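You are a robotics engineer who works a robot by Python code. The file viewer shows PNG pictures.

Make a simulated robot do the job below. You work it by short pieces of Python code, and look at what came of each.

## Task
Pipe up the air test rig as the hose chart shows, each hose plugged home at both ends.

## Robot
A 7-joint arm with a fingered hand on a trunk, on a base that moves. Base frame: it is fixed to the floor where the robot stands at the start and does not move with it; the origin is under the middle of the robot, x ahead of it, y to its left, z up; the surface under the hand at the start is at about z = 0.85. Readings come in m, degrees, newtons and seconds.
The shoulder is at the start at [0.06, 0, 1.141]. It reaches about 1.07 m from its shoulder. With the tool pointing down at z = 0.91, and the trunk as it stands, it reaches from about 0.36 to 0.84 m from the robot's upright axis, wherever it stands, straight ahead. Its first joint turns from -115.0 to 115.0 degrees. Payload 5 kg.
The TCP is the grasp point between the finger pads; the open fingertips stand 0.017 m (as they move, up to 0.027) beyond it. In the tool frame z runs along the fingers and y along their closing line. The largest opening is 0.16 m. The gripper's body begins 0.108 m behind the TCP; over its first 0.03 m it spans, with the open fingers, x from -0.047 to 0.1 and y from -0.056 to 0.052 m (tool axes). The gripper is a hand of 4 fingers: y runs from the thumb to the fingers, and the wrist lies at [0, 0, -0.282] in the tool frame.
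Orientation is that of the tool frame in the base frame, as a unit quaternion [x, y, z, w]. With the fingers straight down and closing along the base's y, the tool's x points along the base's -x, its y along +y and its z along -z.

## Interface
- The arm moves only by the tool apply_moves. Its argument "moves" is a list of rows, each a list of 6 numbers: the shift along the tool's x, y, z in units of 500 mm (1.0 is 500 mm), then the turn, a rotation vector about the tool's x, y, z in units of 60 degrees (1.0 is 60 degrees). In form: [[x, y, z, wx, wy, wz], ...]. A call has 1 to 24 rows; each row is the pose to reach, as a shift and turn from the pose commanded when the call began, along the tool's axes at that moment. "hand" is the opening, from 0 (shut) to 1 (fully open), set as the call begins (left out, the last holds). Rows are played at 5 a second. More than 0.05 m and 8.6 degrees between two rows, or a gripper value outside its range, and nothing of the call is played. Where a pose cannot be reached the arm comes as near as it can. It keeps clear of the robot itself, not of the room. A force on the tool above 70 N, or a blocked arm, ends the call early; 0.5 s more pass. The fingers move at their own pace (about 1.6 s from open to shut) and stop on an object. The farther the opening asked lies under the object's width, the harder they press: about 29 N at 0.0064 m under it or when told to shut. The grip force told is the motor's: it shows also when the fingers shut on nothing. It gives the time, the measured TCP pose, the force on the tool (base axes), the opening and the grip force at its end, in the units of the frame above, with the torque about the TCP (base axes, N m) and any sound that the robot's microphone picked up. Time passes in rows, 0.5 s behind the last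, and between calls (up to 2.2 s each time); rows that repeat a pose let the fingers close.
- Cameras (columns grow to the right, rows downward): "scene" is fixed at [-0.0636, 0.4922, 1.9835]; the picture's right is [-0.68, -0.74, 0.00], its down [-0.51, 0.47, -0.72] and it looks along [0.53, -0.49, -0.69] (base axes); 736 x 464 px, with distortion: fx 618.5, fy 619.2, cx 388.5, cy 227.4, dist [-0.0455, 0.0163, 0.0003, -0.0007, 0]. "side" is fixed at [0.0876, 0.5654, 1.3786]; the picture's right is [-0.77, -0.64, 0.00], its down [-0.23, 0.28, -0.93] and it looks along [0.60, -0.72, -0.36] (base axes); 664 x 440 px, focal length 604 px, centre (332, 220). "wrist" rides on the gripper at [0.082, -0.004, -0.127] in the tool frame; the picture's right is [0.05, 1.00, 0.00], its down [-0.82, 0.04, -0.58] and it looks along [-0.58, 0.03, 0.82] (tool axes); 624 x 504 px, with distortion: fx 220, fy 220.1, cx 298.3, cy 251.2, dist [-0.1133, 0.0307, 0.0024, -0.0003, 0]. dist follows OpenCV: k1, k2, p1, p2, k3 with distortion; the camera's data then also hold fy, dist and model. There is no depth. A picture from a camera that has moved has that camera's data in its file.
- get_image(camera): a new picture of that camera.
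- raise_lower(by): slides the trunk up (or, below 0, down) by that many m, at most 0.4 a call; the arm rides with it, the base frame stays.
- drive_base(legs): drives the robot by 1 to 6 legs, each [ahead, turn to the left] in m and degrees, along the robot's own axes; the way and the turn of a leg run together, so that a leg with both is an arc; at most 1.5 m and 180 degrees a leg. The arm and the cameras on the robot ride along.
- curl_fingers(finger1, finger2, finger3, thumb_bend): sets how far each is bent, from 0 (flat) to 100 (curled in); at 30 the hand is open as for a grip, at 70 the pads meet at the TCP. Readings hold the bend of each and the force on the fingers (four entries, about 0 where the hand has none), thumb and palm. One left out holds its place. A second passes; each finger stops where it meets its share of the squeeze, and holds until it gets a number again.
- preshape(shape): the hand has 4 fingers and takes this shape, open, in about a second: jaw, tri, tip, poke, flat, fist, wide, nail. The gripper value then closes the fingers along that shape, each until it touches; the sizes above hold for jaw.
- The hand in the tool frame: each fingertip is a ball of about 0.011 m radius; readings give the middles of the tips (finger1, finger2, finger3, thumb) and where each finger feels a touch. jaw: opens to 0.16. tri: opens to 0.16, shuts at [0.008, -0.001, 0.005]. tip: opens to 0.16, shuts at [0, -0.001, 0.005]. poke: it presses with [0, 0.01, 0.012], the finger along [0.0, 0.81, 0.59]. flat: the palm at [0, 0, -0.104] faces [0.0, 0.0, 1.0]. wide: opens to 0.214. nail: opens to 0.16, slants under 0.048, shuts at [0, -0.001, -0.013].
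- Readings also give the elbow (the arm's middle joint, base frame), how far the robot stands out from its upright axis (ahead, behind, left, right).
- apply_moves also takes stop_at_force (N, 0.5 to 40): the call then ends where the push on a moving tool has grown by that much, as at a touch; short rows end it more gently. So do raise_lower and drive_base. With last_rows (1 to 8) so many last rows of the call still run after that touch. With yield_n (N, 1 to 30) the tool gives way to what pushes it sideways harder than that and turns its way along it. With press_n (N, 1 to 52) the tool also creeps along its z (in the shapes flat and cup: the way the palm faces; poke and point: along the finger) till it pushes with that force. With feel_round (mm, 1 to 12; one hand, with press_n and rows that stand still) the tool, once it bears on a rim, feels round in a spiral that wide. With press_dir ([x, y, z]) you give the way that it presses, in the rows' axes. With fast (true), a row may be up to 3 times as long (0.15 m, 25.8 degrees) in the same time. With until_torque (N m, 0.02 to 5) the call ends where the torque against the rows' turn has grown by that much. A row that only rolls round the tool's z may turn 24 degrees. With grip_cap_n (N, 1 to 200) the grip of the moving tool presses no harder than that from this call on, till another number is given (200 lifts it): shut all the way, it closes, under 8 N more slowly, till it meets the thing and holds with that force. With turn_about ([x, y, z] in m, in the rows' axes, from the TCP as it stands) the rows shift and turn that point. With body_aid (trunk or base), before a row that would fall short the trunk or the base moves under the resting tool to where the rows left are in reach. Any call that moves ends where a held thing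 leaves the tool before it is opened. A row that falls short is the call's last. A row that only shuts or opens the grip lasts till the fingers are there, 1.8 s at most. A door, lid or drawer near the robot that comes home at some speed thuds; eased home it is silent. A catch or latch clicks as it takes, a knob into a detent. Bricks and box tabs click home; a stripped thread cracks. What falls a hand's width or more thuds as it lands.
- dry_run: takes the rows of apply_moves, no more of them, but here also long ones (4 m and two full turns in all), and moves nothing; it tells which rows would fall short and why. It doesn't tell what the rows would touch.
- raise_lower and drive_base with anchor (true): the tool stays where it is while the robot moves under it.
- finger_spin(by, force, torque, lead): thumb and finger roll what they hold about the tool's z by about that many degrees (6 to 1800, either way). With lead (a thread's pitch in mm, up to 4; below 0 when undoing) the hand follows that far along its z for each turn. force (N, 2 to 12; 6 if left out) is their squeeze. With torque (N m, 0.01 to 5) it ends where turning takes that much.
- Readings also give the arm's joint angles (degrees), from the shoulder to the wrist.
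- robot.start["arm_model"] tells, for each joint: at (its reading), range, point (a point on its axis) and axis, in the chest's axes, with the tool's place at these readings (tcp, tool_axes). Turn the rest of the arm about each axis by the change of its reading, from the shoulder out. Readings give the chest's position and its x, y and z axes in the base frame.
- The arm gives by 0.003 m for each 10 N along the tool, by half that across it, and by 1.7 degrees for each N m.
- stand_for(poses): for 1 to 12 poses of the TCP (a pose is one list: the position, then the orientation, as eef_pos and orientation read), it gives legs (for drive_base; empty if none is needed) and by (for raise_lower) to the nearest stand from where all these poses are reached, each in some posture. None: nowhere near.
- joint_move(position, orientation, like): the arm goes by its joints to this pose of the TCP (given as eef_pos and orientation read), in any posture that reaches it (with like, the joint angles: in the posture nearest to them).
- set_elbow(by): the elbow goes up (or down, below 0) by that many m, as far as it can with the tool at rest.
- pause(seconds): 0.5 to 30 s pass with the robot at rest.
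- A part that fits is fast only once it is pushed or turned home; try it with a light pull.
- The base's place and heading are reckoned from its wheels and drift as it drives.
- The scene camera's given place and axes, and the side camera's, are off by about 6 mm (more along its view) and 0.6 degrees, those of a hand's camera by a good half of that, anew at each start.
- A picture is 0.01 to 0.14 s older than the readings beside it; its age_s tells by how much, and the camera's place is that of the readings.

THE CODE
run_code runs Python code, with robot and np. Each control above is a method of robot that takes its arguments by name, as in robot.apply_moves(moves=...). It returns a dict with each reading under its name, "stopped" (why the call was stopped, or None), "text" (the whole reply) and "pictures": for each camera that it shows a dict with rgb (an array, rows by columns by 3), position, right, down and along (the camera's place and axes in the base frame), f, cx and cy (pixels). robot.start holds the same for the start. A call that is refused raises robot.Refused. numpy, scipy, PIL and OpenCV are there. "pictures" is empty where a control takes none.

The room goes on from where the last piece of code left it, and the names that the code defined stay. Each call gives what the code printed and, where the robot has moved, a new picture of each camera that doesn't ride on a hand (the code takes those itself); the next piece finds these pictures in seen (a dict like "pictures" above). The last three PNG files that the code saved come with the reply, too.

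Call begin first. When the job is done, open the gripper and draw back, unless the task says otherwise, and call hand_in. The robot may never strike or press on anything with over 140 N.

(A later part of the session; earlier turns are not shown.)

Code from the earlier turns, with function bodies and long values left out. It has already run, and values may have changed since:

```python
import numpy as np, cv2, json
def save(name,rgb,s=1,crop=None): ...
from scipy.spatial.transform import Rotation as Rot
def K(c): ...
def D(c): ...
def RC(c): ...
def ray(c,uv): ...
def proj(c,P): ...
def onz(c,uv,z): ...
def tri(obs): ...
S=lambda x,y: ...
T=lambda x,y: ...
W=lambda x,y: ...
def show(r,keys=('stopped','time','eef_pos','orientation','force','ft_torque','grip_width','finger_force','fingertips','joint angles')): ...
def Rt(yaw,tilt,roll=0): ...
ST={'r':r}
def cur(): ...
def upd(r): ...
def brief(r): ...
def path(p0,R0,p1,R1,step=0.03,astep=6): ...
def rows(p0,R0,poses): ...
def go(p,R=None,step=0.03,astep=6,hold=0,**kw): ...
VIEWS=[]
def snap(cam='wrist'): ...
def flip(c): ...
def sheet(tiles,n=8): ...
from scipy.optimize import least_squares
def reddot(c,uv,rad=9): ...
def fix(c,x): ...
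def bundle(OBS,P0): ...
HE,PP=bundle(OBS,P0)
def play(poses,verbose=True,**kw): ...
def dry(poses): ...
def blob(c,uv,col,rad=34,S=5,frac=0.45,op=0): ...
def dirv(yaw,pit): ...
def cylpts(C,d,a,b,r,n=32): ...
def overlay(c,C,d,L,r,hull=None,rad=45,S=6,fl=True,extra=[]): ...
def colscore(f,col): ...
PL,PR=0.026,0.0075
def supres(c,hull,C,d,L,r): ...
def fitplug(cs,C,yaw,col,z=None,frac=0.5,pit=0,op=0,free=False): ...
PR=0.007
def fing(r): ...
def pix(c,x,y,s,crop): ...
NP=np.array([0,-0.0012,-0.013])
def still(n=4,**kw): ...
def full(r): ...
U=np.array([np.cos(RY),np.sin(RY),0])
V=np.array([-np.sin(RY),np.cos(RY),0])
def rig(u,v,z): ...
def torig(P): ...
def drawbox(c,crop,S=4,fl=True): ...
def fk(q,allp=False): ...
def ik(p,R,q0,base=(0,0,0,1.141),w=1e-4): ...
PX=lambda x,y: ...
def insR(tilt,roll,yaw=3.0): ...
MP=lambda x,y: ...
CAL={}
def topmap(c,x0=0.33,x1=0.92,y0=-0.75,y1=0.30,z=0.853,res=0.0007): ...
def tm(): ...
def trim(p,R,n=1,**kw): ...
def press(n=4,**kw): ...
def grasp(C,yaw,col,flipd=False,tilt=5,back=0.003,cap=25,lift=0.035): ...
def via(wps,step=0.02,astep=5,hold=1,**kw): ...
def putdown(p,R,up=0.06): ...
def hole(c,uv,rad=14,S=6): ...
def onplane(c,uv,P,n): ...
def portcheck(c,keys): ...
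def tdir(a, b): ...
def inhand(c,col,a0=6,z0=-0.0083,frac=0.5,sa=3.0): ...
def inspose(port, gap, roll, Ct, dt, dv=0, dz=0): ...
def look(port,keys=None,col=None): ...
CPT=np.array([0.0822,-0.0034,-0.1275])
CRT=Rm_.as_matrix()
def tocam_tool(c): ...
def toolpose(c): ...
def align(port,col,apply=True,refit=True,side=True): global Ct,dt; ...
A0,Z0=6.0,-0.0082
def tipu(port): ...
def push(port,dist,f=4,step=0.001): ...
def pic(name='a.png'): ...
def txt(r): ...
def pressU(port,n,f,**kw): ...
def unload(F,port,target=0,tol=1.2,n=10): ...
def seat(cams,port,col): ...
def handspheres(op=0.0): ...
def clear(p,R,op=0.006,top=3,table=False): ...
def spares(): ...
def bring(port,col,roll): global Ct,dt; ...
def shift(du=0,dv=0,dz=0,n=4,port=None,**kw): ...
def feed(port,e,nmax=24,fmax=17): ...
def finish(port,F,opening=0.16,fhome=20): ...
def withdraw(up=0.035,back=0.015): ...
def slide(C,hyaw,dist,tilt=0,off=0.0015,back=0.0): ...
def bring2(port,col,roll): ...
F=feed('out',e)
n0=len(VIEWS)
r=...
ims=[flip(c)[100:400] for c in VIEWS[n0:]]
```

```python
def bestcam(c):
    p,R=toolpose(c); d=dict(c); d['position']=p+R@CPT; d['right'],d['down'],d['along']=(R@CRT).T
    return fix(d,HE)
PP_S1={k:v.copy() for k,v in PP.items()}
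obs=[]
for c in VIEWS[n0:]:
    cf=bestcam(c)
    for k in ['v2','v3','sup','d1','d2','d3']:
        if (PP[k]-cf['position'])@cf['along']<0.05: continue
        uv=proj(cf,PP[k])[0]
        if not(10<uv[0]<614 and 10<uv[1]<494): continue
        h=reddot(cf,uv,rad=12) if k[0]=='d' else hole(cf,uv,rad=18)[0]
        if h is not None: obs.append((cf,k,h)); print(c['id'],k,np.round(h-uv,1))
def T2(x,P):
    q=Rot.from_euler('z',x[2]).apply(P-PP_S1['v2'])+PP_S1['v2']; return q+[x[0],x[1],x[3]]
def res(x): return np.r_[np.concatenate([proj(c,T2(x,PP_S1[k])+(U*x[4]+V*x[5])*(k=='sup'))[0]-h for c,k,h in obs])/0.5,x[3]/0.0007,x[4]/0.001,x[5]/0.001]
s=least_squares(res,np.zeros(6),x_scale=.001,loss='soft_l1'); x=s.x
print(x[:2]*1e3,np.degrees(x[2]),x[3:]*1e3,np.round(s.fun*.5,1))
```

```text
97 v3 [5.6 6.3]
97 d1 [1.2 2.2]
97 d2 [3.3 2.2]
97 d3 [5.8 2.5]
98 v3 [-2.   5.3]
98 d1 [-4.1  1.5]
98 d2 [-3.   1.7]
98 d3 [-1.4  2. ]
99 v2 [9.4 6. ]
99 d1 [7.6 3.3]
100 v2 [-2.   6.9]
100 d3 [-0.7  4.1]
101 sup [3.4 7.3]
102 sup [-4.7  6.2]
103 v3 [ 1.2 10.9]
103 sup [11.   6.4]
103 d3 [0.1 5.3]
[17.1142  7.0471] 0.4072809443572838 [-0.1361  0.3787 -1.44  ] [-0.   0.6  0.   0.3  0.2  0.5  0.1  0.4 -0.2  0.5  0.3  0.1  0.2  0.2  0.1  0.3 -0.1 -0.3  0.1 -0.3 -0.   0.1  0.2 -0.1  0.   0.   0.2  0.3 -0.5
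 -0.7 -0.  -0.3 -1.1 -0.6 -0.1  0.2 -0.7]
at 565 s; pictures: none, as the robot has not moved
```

```python
XD=x.copy()
PP={k:T2(XD,v)+(U*XD[4]+V*XD[5])*(k=='sup') for k,v in PP_S1.items()}
RY=np.radians(3.0)+XD[2]; U=np.array([np.cos(RY),np.sin(RY),0]); V=np.array([-np.sin(RY),np.cos(RY),0]); O=np.array([PP['v2'][0],PP['v2'][1],0.0])
print(PP)
_snap0=snap
def snap(cam='wrist'):
    c=_snap0(cam)
    if cam!='wrist':
        c=dict(c); c['position']=T2(XD,np.array(c['position']))
        for k in('right','down','along'): c[k]=Rot.from_euler('z',XD[2]).apply(c[k])
    return c
cf=bestcam(VIEWS[n0+1]); g=onz(cf,pix(None,895-624,265+100,1,(0,0)),0.857)
r1,yr1,t=fitplug([VIEWS[n0+1]],g,-10,'r',z=0.8575)
R=Rt(yr1,7)
r=via([([0.66,-0.50,0.96],Rt(-15,12)),(np.r_[r1[:2],0.915]-R@NP,R)],hold=3)
c=snap(); r1,yr1,t=fitplug([c],r1,yr1,'r',z=0.8575); save('a.png',flip(c),2)
for back in(0.003,0.005,0.006):
  for tilt in (6,8):
    for k,ros in [('v2',[33,37,40]),('v3',[40,43,46])]:
        print(back,tilt,k,[clear(*inspose(k,-0.010,ro,np.array([-back+0.001,-.001,-.008]),tdir(tilt,0),dz=0.0012,dv=-0.001),top=2,table=True,op=0.003) for ro in ros])
```

```text
{'back': array([ 0.7946, -0.0611,  0.8998]), 'd1': array([ 0.8419, -0.2687,  0.9766]), 'd2': array([ 0.845 , -0.3186,  0.9767]), 'd3': array([ 0.8481, -0.3688,  0.9766]), 'out': array([0.7876, 0.0589, 0.8989]), 'sup': array([ 0.8266, -0.6201,  0.9   ]), 'v1': array([ 0.807 , -0.2711,  0.8993]), 'v2': array([ 0.8101, -0.3208,  0.8994]), 'v3': array([ 0.8133, -0.3707,  0.8994])}
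plug [  0.6493  -0.4092   0.8575 -10.3487   0.026    0.007 ] rms 0.28533071275634136
t 568.1 stop None p [0.6515, -0.4099, 0.9021] F [-0.44, -0.4, 0.15] T [0.02, 0.01, -0.06] w 0.0261 ff 0.1 J [18.2, 31.5, 12.6, 108.5, -23.0, 39.6, -85.4] {}
  err mm [ 0.4 -1.6  0. ] deg [ 0.05 -0.03  0.12]
plug [  0.6486  -0.408    0.8575 -10.4062   0.026    0.007 ] rms 0.17346478977394503
0.003 6 v2 [[(0.7, 'nut_v3', 'th'), (1.7, 's1', 'f3')], [(1.0, 'nut_v3', 'th'), (4.3, 'nut_v2', 'th')], [(1.2, 'nut_v3', 'th'), (4.0, 's3', 'palm')]]
0.003 6 v3 [[(1.0, 's1', 'f3'), (3.9, 'nut_v3', 'th')], [(3.7, 'nut_v3', 'th'), (5.1, 's1', 'f3')], [(3.5, 'nut_v3', 'th'), (9.4, 's1', 'f3')]]
0.003 8 v2 [[(1.2, 'nut_v3', 'th'), (2.9, 's1', 'f3')], [(1.5, 'nut_v3', 'th'), (4.5, 'nut_v2', 'th')], [(1.9, 'nut_v3', 'th'), (4.3, 'nut_v2', 'th')]]
0.003 8 v3 [[(1.8, 's1', 'f3'), (4.0, 'nut_v3', 'th')], [(3.8, 'nut_v3', 'th'), (5.9, 's1', 'f3')], [(3.6, 'nut_v3', 'th'), (10.3, 's1', 'f3')]]
0.005 6 v2 [[(2.7, 'nut_v3', 'th'), (3.0, 's1', 'f3')], [(3.0, 'nut_v3', 'th'), (5.5, 's1', 'f3')], [(3.2, 'nut_v3', 'th'), (5.5, 's3', 'palm')]]
0.005 6 v3 [[(2.0, 's1', 'f3'), (5.6, 'nut_v3', 'th')], [(5.5, 'nut_v3', 'th'), (5.8, 's1', 'f3')], [(5.3, 'nut_v3', 'th'), (10.0, 's1', 'f3')]]
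0.005 8 v2 [[(3.1, 'nut_v3', 'th'), (4.2, 's1', 'f3')], [(3.5, 'nut_v3', 'th'), (6.2, 'nut_v2', 'th')], [(3.9, 'nut_v3', 'th'), (6.0, 'nut_v2', 'th')]]
0.005 8 v3 [[(2.7, 's1', 'f3'), (5.8, 'nut_v3', 'th')], [(5.6, 'nut_v3', 'th'), (6.5, 's1', 'f3')], [(5.4, 'nut_v3', 'th'), (10.8, 's1', 'f3')]]
0.006 6 v2 [[(3.7, 'nut_v3', 'th'), (3.8, 's1', 'f3')], [(4.0, 'nut_v3', 'th'), (6.1, 's1', 'f3')], [(4.2, 'nut_v3', 'th'), (6.3, 's3', 'palm')]]
0.006 6 v3 [[(2.5, 's1', 'f3'), (6.6, 'nut_v3', 'th')], [(6.2, 's1', 'f3'), (6.4, 'nut_v3', 'th')], [(6.2, 'nut_v3', 'th'), (10.3, 's1', 'f3')]]
0.006 8 v2 [[(4.1, 'nut_v3', 'th'), (4.9, 's1', 'f3')], [(4.5, 'nut_v3', 'th'), (7.0, 's1', 'f3')], [(4.9, 'nut_v3', 'th'), (6.9, 'nut_v2', 'th')]]
0.006 8 v3 [[(3.2, 's1', 'f3'), (6.7, 'nut_v3', 'th')], [(6.5, 'nut_v3', 'th'), (6.9, 's1', 'f3')], [(6.4, 'nut_v3', 'th'), (11.1, 's1', 'f3')]]
at 568 s; pictures: scene, side, a.png
```

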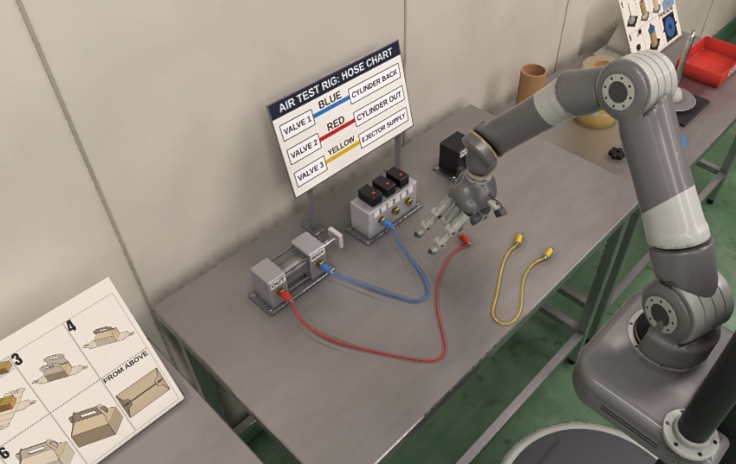

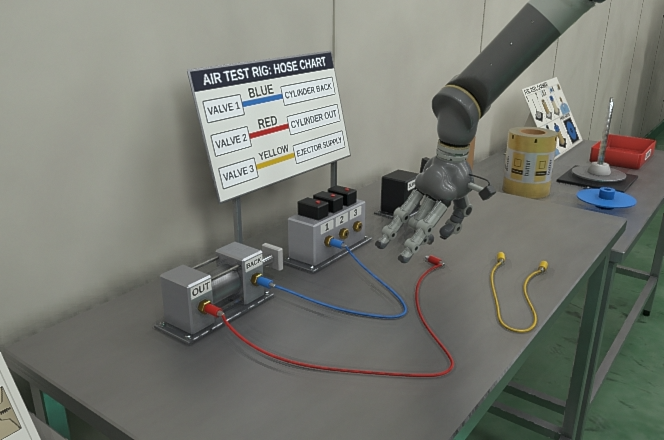

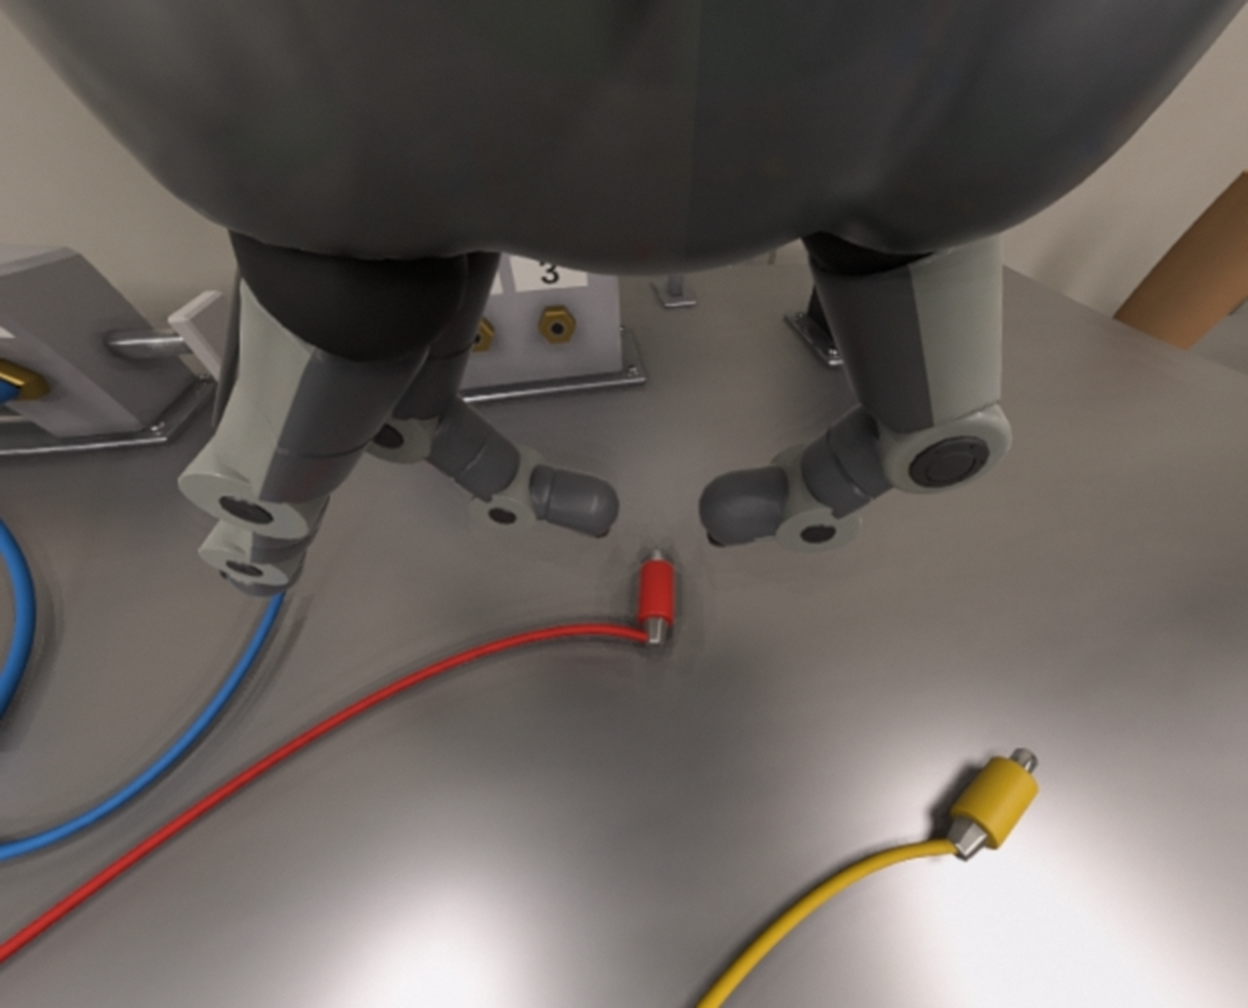

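```python
r=grasp(r1,yr1,'r',tilt=7,back=0.006,cap=25); print(spares())
A0=7.0
for c in VIEWS[-3:]: inhand(c,'r',a0=7)
```

```text
plug [  0.6513  -0.4043   0.8575 -48.9882   0.026    0.007 ] rms 4.579482156481343
t 573.0 stop None p [0.6487, -0.4001, 0.8538] F [-0.07, 0.25, 0.38] T [-0.01, -0.01, 0.01] w 0.0263 ff 0.0 J [4.0, 36.6, -1.0, 107.8, -17.4, 35.6, -46.1] {}
  err mm [-0.6  0.1 -0.8] deg [ 0.26 -0.29  0.4 ]
t 575.1 stop None p [0.6503, -0.4003, 0.8495] F [-0.21, -0.09, 1.5] T [0.01, 0.0, 0.02] w 0.025 ff 0.1 J [4.1, 37.1, -1.0, 107.6, -17.4, 35.3, -46.0] {}
bend [1.0, 69.0, 0.0, 55.0] tips [[0.0296, 0.125, -0.0146], [0.0, 0.0228, -0.0119], [-0.0298, 0.1247, -0.0149], [-0.0005, -0.0254, -0.0138]] 
  ff [0.1, 1.3, 0.1, 0.0, 2.4, 0.0] touch [None, [0.0068, 0.0163, -0.0015], None, [0.0074, -0.0165, -0.0017]]
t 577.1 stop None p [0.6515, -0.3979, 0.85] F [0.47, 0.37, 3.35] T [0.45, -0.47, 0.03] w 0.0081 ff 4.6 J [4.7, 36.8, -0.4, 108.0, -16.6, 34.0, -46.1] {}
bend [7.0, 74.0, 13.0, 58.0] tips [[0.0298, 0.1189, -0.0098], [0.0005, 0.0128, -0.0114], [-0.0295, 0.1088, -0.0017], [-0.0004, -0.0177, -0.0146]] 
  ff [2.9, 2.8, 2.5, 0.0, 3.2, 0.0] touch [[0.0312, 0.1179, -0.0002], [-0.002, 0.0044, -0.0097], [-0.0284, 0.1092, 0.0059], [-0.0011, -0.0075, -0.0116]]
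t 581.2 stop None p [0.6498, -0.4012, 0.8826] F [0.09, 0.01, -0.17] T [-0.02, 0.0, -0.01] w 0.0045 ff 5.8 J [4.2, 33.6, -0.8, 107.4, -18.3, 39.8, -47.7] {}
tips [-0.0006, 0.0102, -0.0118] [-0.0004, -0.0177, -0.0146] ff [0.0, 4.0, 0.0, 0.1, 4.4, 0.0] touch [None, [-0.0057, 0.0038, -0.0063], None, [-0.005, -0.0095, -0.0056]]
t 582.1 stop None p [0.6498, -0.4012, 0.8826] F [0.09, 0.04, -0.09] T [0.0, -0.02, 0.0] w 0.0037 ff 11.0 J [4.2, 33.6, -0.8, 107.4, -18.3, 39.8, -47.7] {}
tips [-0.0006, 0.0102, -0.0118] [-0.0007, -0.0169, -0.0133] ff [0.0, 8.9, 0.1, 0.0, 9.8, 0.1] touch [None, [-0.0063, 0.0034, -0.0044], None, [-0.0046, -0.008, -0.0047]]
bend [1.0, 74.0, 0.0, 59.0] tips [[0.0299, 0.1246, -0.0147], [-0.0006, 0.0102, -0.0118], [-0.0294, 0.1257, -0.0162], [-0.0007, -0.0169, -0.0133]] 
  ff [0.0, 8.9, 0.0, 0.0, 9.9, 0.0] touch [None, [-0.0064, 0.0036, -0.0039], None, [-0.0046, -0.0081, -0.0047]]
True
in hand [-6.3993  9.2307 -8.4192] [-17.0811 -14.3346] rms 6.15206805781723
in hand [-13.7737   5.1614  -8.4099] [-13.3299 -17.0499] rms 6.32885398655191
in hand [-18.2971   0.2136  -8.3012] [13.8978  2.3936] rms 1.300144012862733
at 584 s; pictures: scene, side, g.png
```

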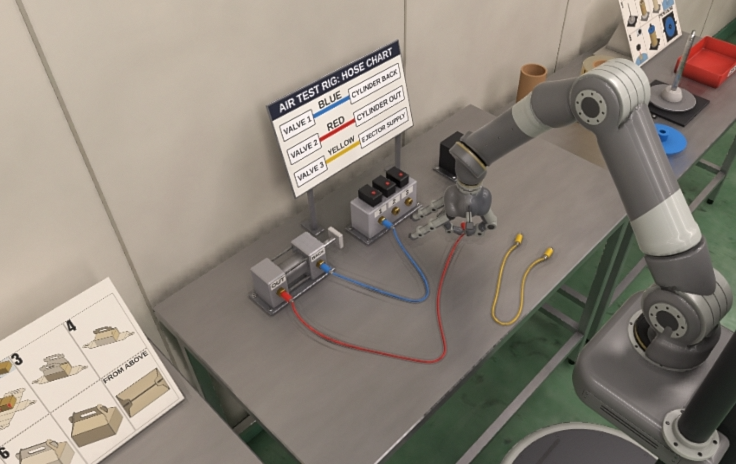

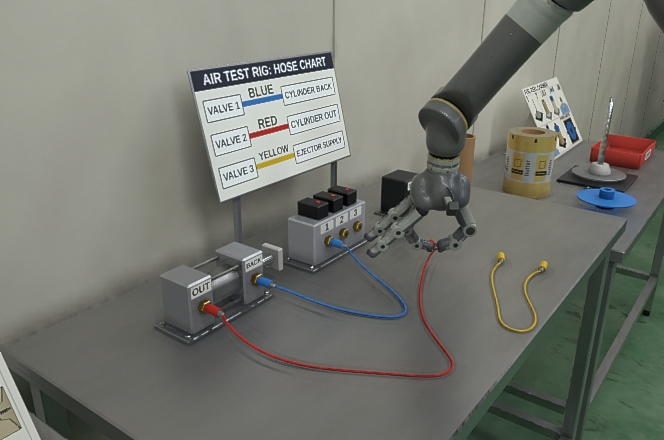

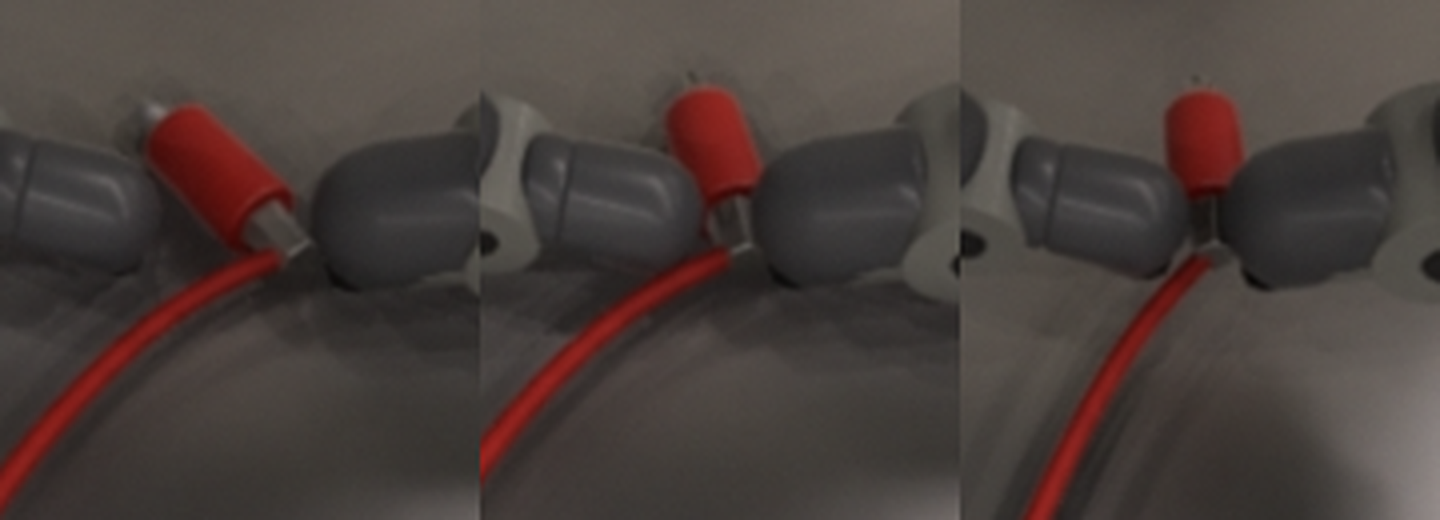

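```python
r=putdown([0.665,-0.425],Rt(-22,6),up=0.04)
def fitplug(cs,C,yaw,col,z=None,frac=0.5,pit=0):
    cs=[fix(c,HE) for c in cs]; best=None
    for op in (0,7):
        try: hs=[blob(c,proj(c,C)[0],col,frac=frac,op=op) for c in cs]
        except Exception: continue
        f=lambda x:np.r_[np.concatenate([supres(c,h,x[:3],dirv(x[3],pit),PL,PR) for c,h in zip(cs,hs)]),0 if z is None else (x[2]-z)/0.0001]
        s=least_squares(f,np.r_[C,yaw],x_scale=[.001]*3+[1],loss='soft_l1',f_scale=0.3); rms=np.sqrt((s.fun**2).mean())
        if best is None or rms<best[0]: best=(rms,s.x,hs)
        if rms<0.6: break
    rms,x,hs=best; print('plug',x,'rms',rms)
    ov=[overlay(c,x[:3],dirv(x[3],pit),PL,PR,h) for c,h in zip(cs,hs)]
    if rms>0.9: save('t.png',ov[0]); raise RuntimeError('bad fit')
    return x[:3],x[3],ov
r=still(3)
c=snap(); save('a.png',flip(c),2)
```

```text
t 587.1 stop None p [0.6647, -0.4243, 0.8509] F [0.3, -0.3, -0.4] T [0.02, -0.01, 0.01] w 0.1293 ff 8.0 J [15.2, 38.6, 8.0, 104.5, -22.1, 37.1, -74.4] {}
  err mm [-0.3  0.7 -1.1] deg [0.02 0.16 0.19]
t 588.5 stop None p [0.6646, -0.4242, 0.8509] F [0.04, -0.25, 0.01] T [0.01, 0.02, 0.0] w 0.029 ff 0.1 J [15.2, 38.5, 8.0, 104.6, -22.1, 37.1, -74.4] {}
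t 590.1 stop None p [0.6636, -0.425, 0.8924] F [0.0, -0.1, -0.4] T [-0.02, 0.0, -0.03] w 0.029 ff 0.0 J [16.0, 34.3, 9.0, 104.5, -22.3, 42.1, -76.8] {}
  err mm [-1.4  0.   0.4] deg [-0.11  0.07  0.18]
t 590.8 stop None p [0.6636, -0.425, 0.8924] F [0.34, -0.2, -0.09] T [-0.02, -0.04, -0.04] w 0.029 ff 0.0 J [16.0, 34.3, 9.0, 104.5, -22.3, 42.1, -76.8] {}
tips [-0.0002, 0.0244, -0.012] [-0.0009, -0.0257, -0.0144] ff [0.0, 0.0, 0.1, 0.0, 0.1, 0.0] touch None
at 591 s; pictures: scene, side, a.png
```

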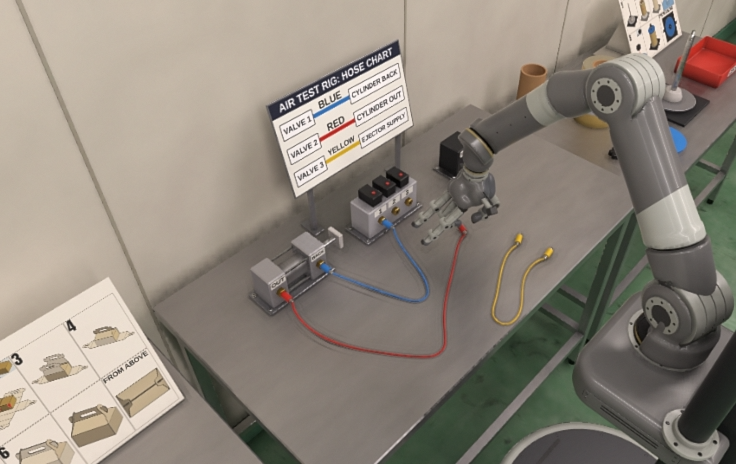

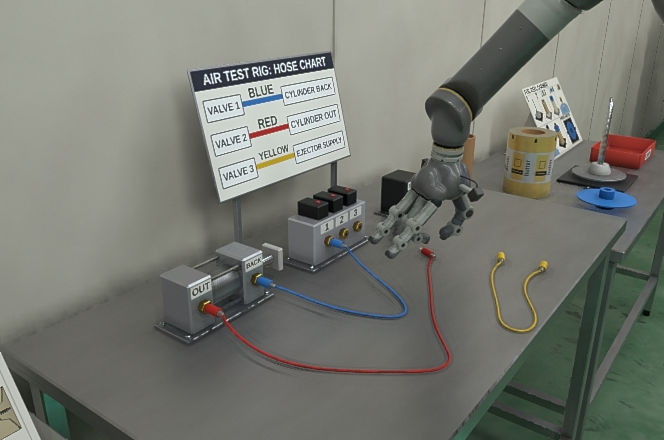

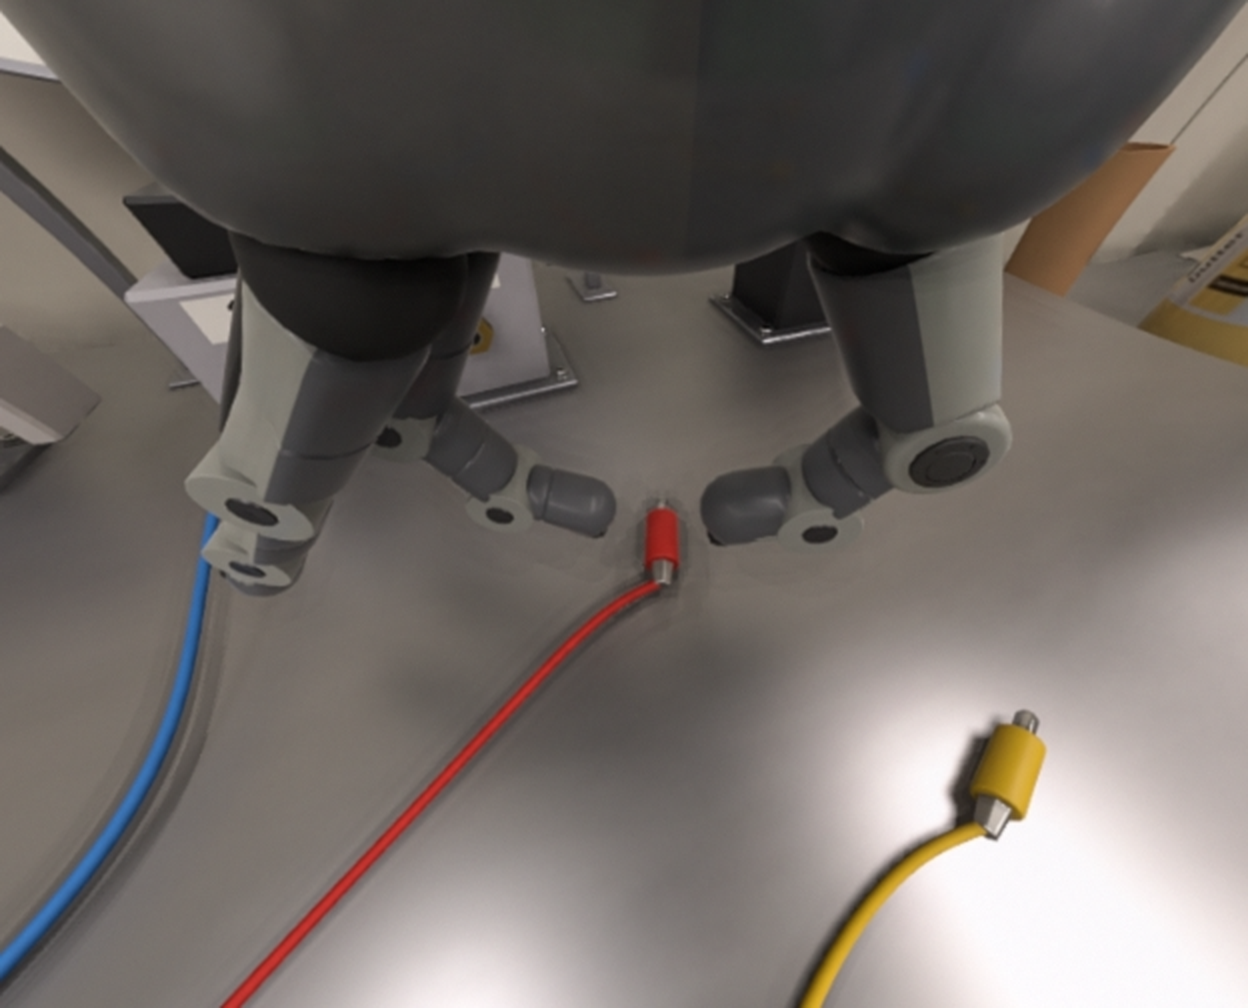

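```python
r1,yr1,t=fitplug([c],onz(fix(c,HE),PX(662,535),0.857),-20,'r',z=0.8575)
R=Rt(yr1,7); print(clear(np.r_[r1[:2],0.862]-R@NP,R))
r=grasp(r1,yr1,'r',tilt=7,back=0.0055,cap=25); print(spares())
for c in VIEWS[-3:]: inhand(c,'r',a0=7)
```

```text
plug [  0.6819  -0.4321   0.8575 -20.3797] rms 0.12612419539494052
[(48.2, 'nut_v2', 'f3'), (50.6, 'plate', 'f3'), (56.6, 'valve', 'f3')]
plug [  0.6812  -0.432    0.8575 -20.2243] rms 0.14430215451830553
t 594.3 stop None p [0.6777, -0.429, 0.8562] F [0.41, 0.38, 0.01] T [0.01, 0.01, -0.02] w 0.029 ff 0.0 J [15.9, 39.1, 8.6, 103.0, -22.7, 37.0, -76.2] {}
  err mm [-0.2  0.6  1.6] deg [-0.08 -0.09  0.49]
t 596.4 stop None p [0.6783, -0.4292, 0.8483] F [-0.02, 0.17, 1.1] T [0.32, -0.04, -0.01] w 0.0219 ff 0.0 J [16.2, 40.0, 8.8, 102.7, -22.4, 36.3, -76.2] {}
bend [3.0, 74.0, 7.0, 55.0] tips [[0.0292, 0.1223, -0.0137], [0.0003, 0.0135, -0.0161], [-0.0302, 0.1173, -0.0094], [-0.0001, -0.0219, -0.017]] 
  ff [2.6, 0.0, 0.1, 0.1, 0.0, 0.0] touch [[0.0321, 0.123, -0.0051], None, None, None]
t 598.6 stop None p [0.679, -0.4277, 0.8506] F [0.32, 0.98, 4.05] T [0.62, -0.21, 0.06] w 0.0102 ff 5.3 J [17.4, 39.7, 9.8, 103.0, -21.6, 35.9, -77.1] {}
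bend [7.0, 73.0, 18.0, 58.0] tips [[0.0301, 0.1172, -0.0097], [-0.0005, 0.0151, -0.0118], [-0.0305, 0.1064, -0.0019], [0.0004, -0.0181, -0.0143]] 
  ff [3.1, 3.5, 3.1, 0.1, 3.5, 0.1] touch [[0.0309, 0.1184, -0.0011], [-0.0005, 0.0068, -0.0097], [-0.0288, 0.1062, 0.0067], [-0.0003, -0.0084, -0.0112]]
t 602.0 stop None p [0.6793, -0.4284, 0.881] F [0.1, 0.15, -0.11] T [0.02, 0.01, -0.02] w 0.0086 ff 12.0 J [16.8, 36.4, 9.6, 102.8, -22.7, 40.4, -78.1] {}
tips [-0.0005, 0.0144, -0.012] [0.0002, -0.0183, -0.0136] ff [0.0, 8.6, 0.0, 0.0, 8.9, 0.0] touch [None, [-0.0004, 0.007, -0.0102], None, [0.0002, -0.0084, -0.0109]]
t 602.9 stop None p [0.6793, -0.4284, 0.881] F [-0.22, 0.09, -0.12] T [-0.01, 0.01, -0.02] w 0.0075 ff 25.0 J [16.8, 36.4, 9.6, 102.8, -22.7, 40.4, -78.1] {}
tips [-0.0005, 0.0144, -0.012] [-0.0004, -0.016, -0.016] ff [0.0, 19.4, 0.0, 0.0, 19.8, 0.1] touch [None, [-0.0005, 0.0071, -0.0098], None, [-0.0001, -0.0073, -0.011]]
bend [0.0, 73.0, 0.0, 59.0] tips [[0.0299, 0.126, -0.0164], [-0.0005, 0.0144, -0.012], [-0.0293, 0.1263, -0.0156], [-0.0004, -0.016, -0.016]] 
  ff [0.0, 19.3, 0.1, 0.0, 19.8, 0.1] touch [None, [0.0, 0.0076, -0.0105], None, [-0.0005, -0.0061, -0.0104]]
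True
in hand [-4.9451 -1.8896 -8.324 ] [ 6.1266 -0.2391] rms 0.2007542086097635
in hand [-4.2214  0.21   -8.3087] [ 6.9279 -0.6289] rms 0.12885512471869512
in hand [-4.0721  0.3543 -8.3   ] [ 7.1616 -0.9904] rms 0.14551450196179674
at 605 s; pictures: scene, side, g.png
```

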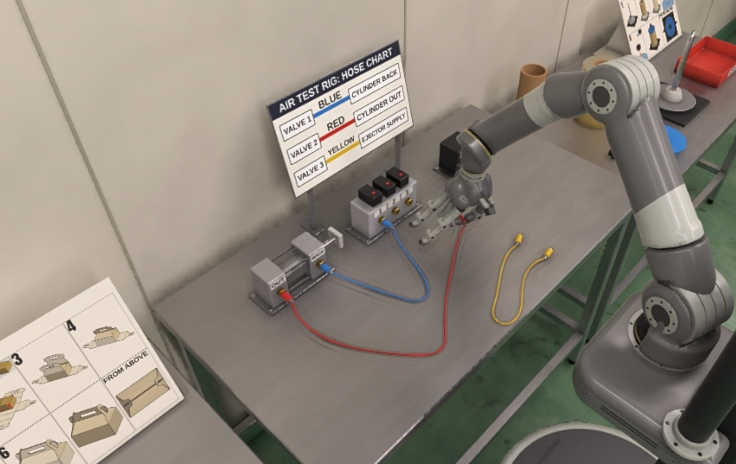

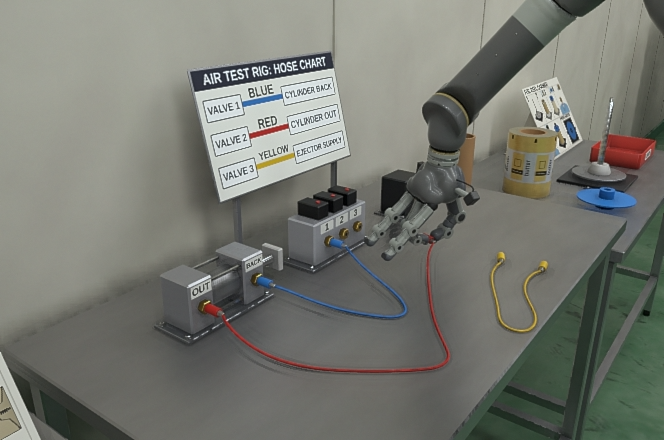

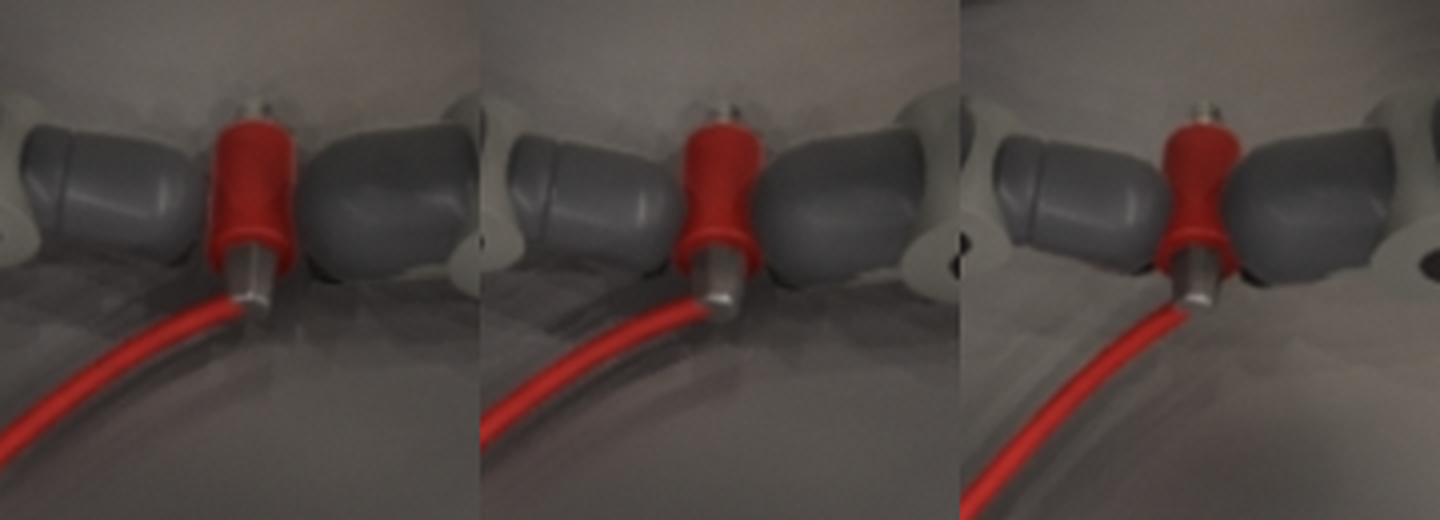

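```python
Ct,dt,_=inhand(snap(),'r',a0=A0,z0=Z0,sa=0.7)
ROLL=38
pE,RE=inspose('v2',0.05,ROLL,Ct,dt)
wps=[(np.array([0.69,-0.41,0.91]),Rt(-5,7,25)),(pE+[0,0,0.005],RE)]
p0,R0=ST['cmd']
for p,R in wps:
    print([clear(*q,top=1,table=True) for q in path(p0,R0,np.array(p),R,0.02,10)]); p0,R0=np.array(p),R
print(clear(*inspose('v2',-0.010,ROLL,Ct,dt,dv=-0.001,dz=0.0012),top=4,op=0.003))
dry(wps+[inspose('v2',-0.018,ROLL,Ct,dt)])
r=via(wps,step=0.012,astep=4)
if not r.get('bad'): e=bring2('v2','r',ROLL); full(ST['r']); save('a.png',flip(VIEWS[-1]),2)
```

```text
in hand [-4.0806  0.3959 -8.2076] [ 6.9907 -1.1704] rms 0.1619938845044418
[[(37.9, 'table', 'th')], [(40.6, 'table', 'th')], [(43.1, 'table', 'th')]]
[[(39.0, 'table', 'th')], [(35.0, 'table', 'th')], [(31.0, 'table', 'th')], [(27.0, 'table', 'th')], [(23.1, 'table', 'th')], [(19.1, 'table', 'th')]]
[(2.6, 'nut_v3', 'th'), (6.1, 'nut_v2', 'th'), (7.4, 's1', 'f3'), (7.5, 's3', 'palm')]
every row is in reach
fingertips at the last pose, as now bent (base frame): [[0.762, -0.228, 0.981], [0.8, -0.313, 0.912], [0.822, -0.228, 0.987], [0.801, -0.339, 0.896]]
t 608.5 stop None p [0.7344, -0.3213, 0.8996] F [0.7, -0.9, 0.1] T [-0.01, -0.04, 0.0] w 0.1309 ff 20.0 J [41.9, 56.7, 40.4, 85.8, -8.2, 57.8, -125.5] {}
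  err mm [ 0.5 -0.9  2.3] deg [-0.03  0.14 -0.3 ]
[(14.1, 'table', 'th'), (30.5, 'valve', 'palm'), (32.6, 'nut_v3', 'th')]
t 610.0 stop None p [0.763, -0.3181, 0.8903] F [0.03, -0.21, -0.35] T [0.01, 0.05, 0.0] w 0.1309 ff 19.6 J [38.4, 60.4, 39.2, 78.2, -10.3, 61.5, -125.8] {}
  err mm [-0.8  0.5 -2. ] deg [-0.06  0.2   0.21]
in hand [-3.9242  0.4653 -8.2242] [ 6.9401 -1.171 ] rms 0.20369803289587232
hole px off [ 1.   -0.05]
tip-hole u,v,z mm [-20.47   0.18  -2.21] dir v,z deg [ 0.24 -0.17]
t 611.3 stop None p [0.7726, -0.3173, 0.8945] F [-0.06, 0.24, -0.36] T [0.02, 0.0, -0.05] w 0.1309 ff 19.9 J [37.3, 61.2, 38.9, 75.7, -10.9, 63.0, -125.8] {}
  err mm [-0.7  0.9 -0. ] deg [-0.17  0.16  0.31]
in hand [-4.0066  0.5134 -8.2373] [ 6.9043 -1.3577] rms 0.2981552866559463
hole px off [1.52 0.39]
tip-hole u,v,z mm [-11.25  -0.27   0.15] dir v,z deg [ 0.1  -0.24]
bend [0.0, 73.0, 0.0, 59.0] tips [[0.0299, 0.126, -0.0164], [-0.0004, 0.0126, -0.0121], [-0.0293, 0.1263, -0.0156], [-0.0004, -0.016, -0.016]] 
  ff [0.1, 19.3, 0.0, 0.0, 19.8, 0.1] touch [None, [-0.0001, 0.0059, -0.0096], None, [0.0002, -0.0072, -0.0113]]
at 611 s; pictures: scene, side, t.png, a.png
```

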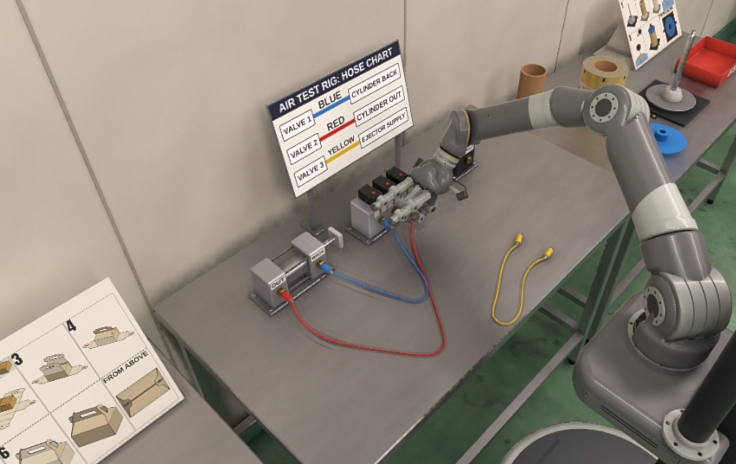

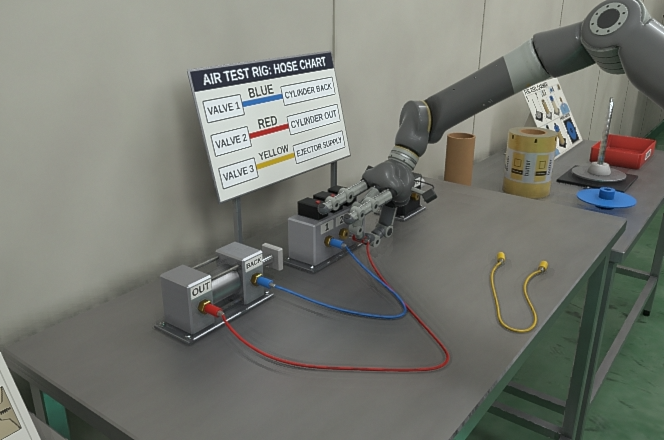

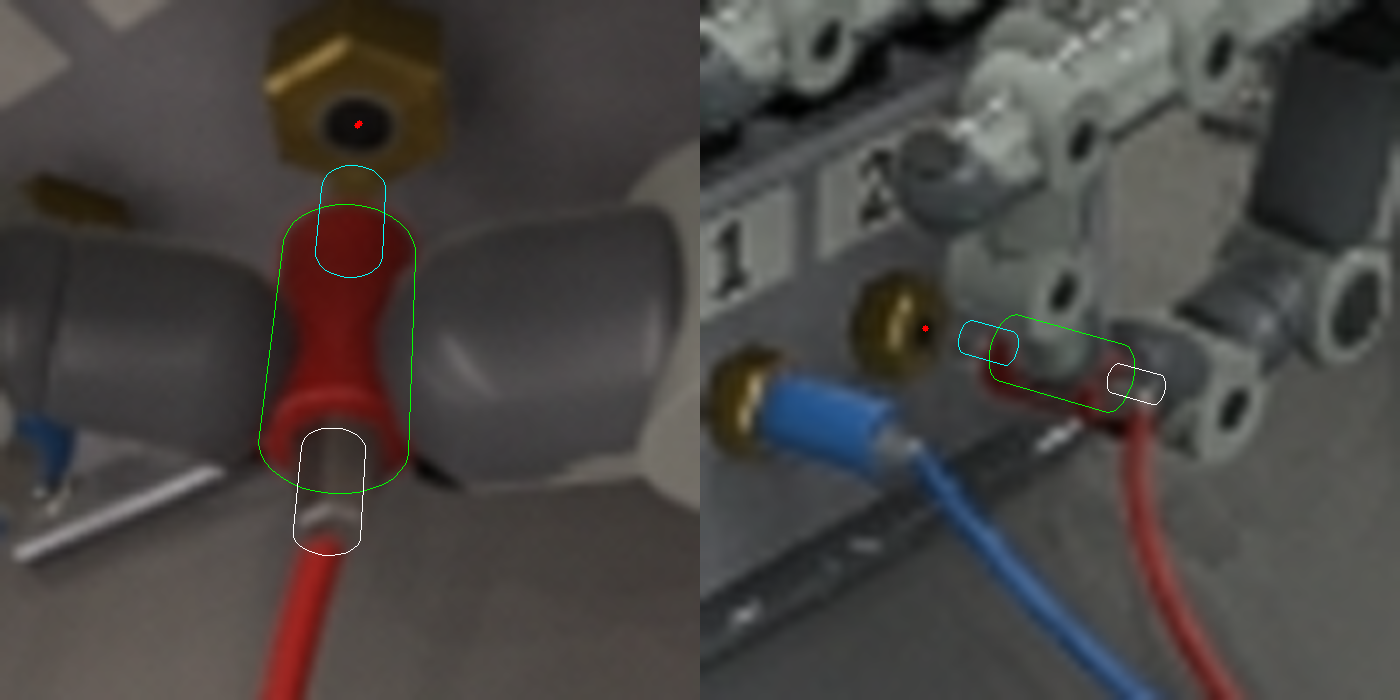

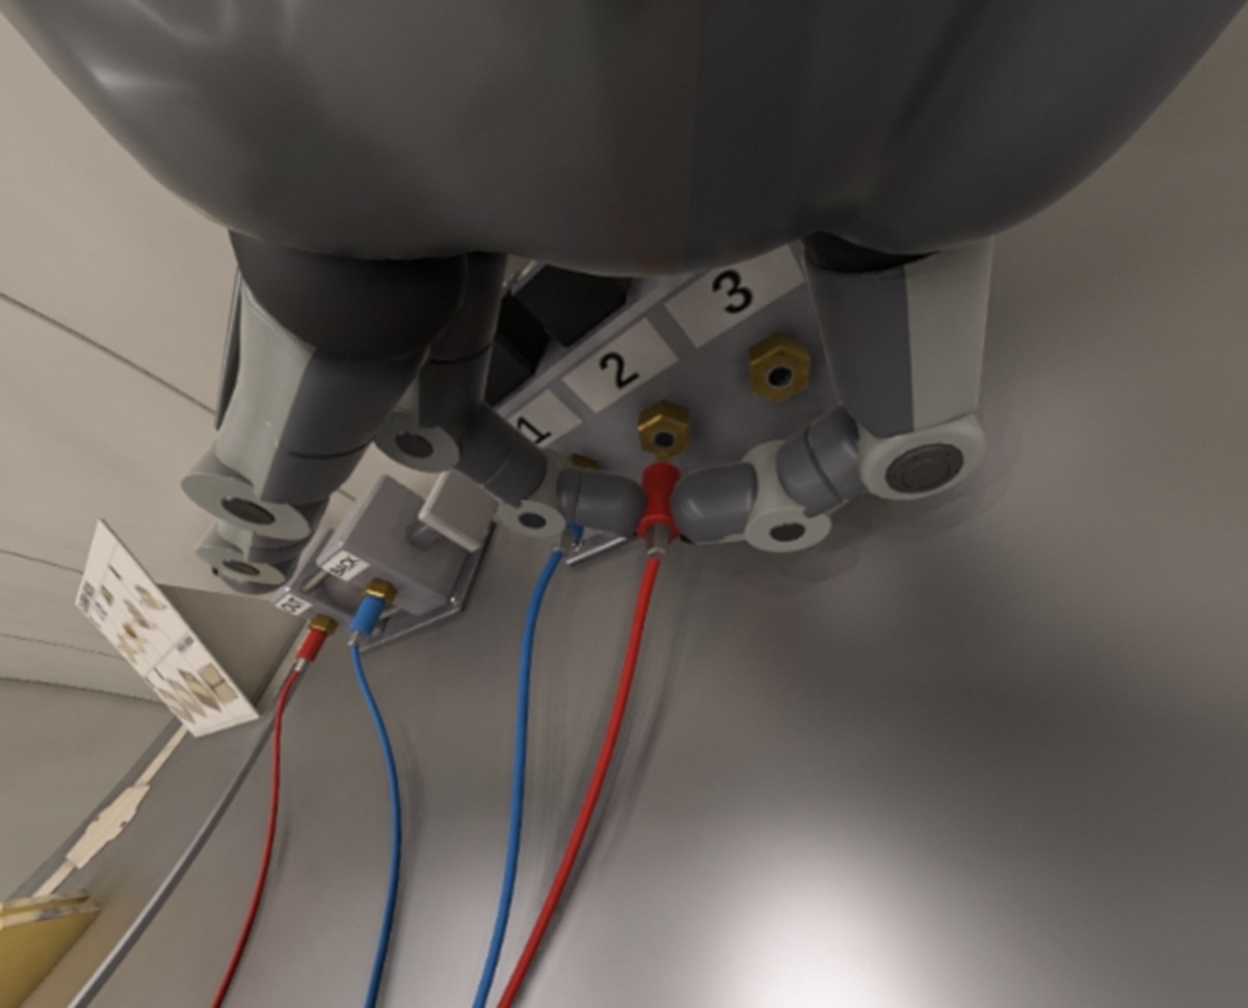

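```python
F=feed('v2',e); pic(); print(ST['heard']); full(ST['r'])
s=snap('side'); save('b.png',s['rgb'],6,(280,160,440,280))
```

```text
d [ 6.3 -0.7  1.1] F [ 0.1  0.3 -0.2] tip [-5.6  0.   2.5]  
d [1. 0. 0.] F [0.1 0.1 0. ] tip [-3.7 -0.5  1.9]  
d [1. 0. 0.] F [-0.5  0.1 -0.2] tip [-3.7 -0.5  2. ]  
d [1. 0. 0.] F [ 0.1  0.3 -0.2] tip [-2.4  0.2  1.7]  
d [1. 0. 0.] F [-1.  -0.5 -0.2] tip [-1.9  0.5  1.5]  
d [1. 0. 0.] F [-2.3 -0.5 -0.6] tip [0.3 0.1 2.9]  
d [ 1.   0.  -0.1] F [-3.9 -0.4 -0.1] tip [0.8 0.1 2.7]  
d [1. 0. 0.] F [-4.9 -1.1 -1.1] tip [1.1 0.1 1.7]  
d [ 1.  -0.2 -0.2] F [-5.6 -1.4 -0.7] tip [ 1.1 -0.9  1.8]  
d [ 1.  -0.3 -0.2] F [-5.7 -1.2  0.3] tip [ 3.9 -0.2  1.5]  
d [ 1.  -0.3  0. ] F [-5.5 -0.3 -0.5] tip [ 2.1 -1.6  2. ]  
d [1. 0. 0.] F [-8.  -0.6  0.3] tip [1.7 0.2 1.9]  
d [1. 0. 0.] F [-9.6  0.   0.6] tip [2.  0.3 1.7]  
d [1.  0.  0.1] F [-11.2  -0.7   0.7] tip [ 3.7 -0.3  1.7]  
d [ 1.  -0.1  0.2] F [-12.8  -1.2   0.2] tip [ 4.6 -1.3  1.7]  
d [ 1.  -0.3  0. ] F [-14.4  -0.5   1. ] tip [ 5.  -1.4  1.5]  
d [1.  0.  0.2] F [-16.5  -0.8   0.9] tip [ 5.9 -1.4  1.4]  
d [ 1.  -0.2  0.2] F [-12.2  -0.3  -0.4] tip [ 7.4 -0.9  3.2]  ['heard: snap']
['heard: snap']
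bend [0.0, 73.0, 0.0, 59.0] tips [[0.0299, 0.126, -0.0164], [-0.0004, 0.0126, -0.0121], [-0.0293, 0.1263, -0.0156], [-0.0007, -0.0161, -0.0157]] 
  ff [0.1, 20.4, 0.1, 0.1, 20.5, 0.0] touch [None, [-0.0001, 0.0058, -0.0101], None, [0.0, -0.0064, -0.0115]]
at 628 s; pictures: scene, side, a.png, b.png
```

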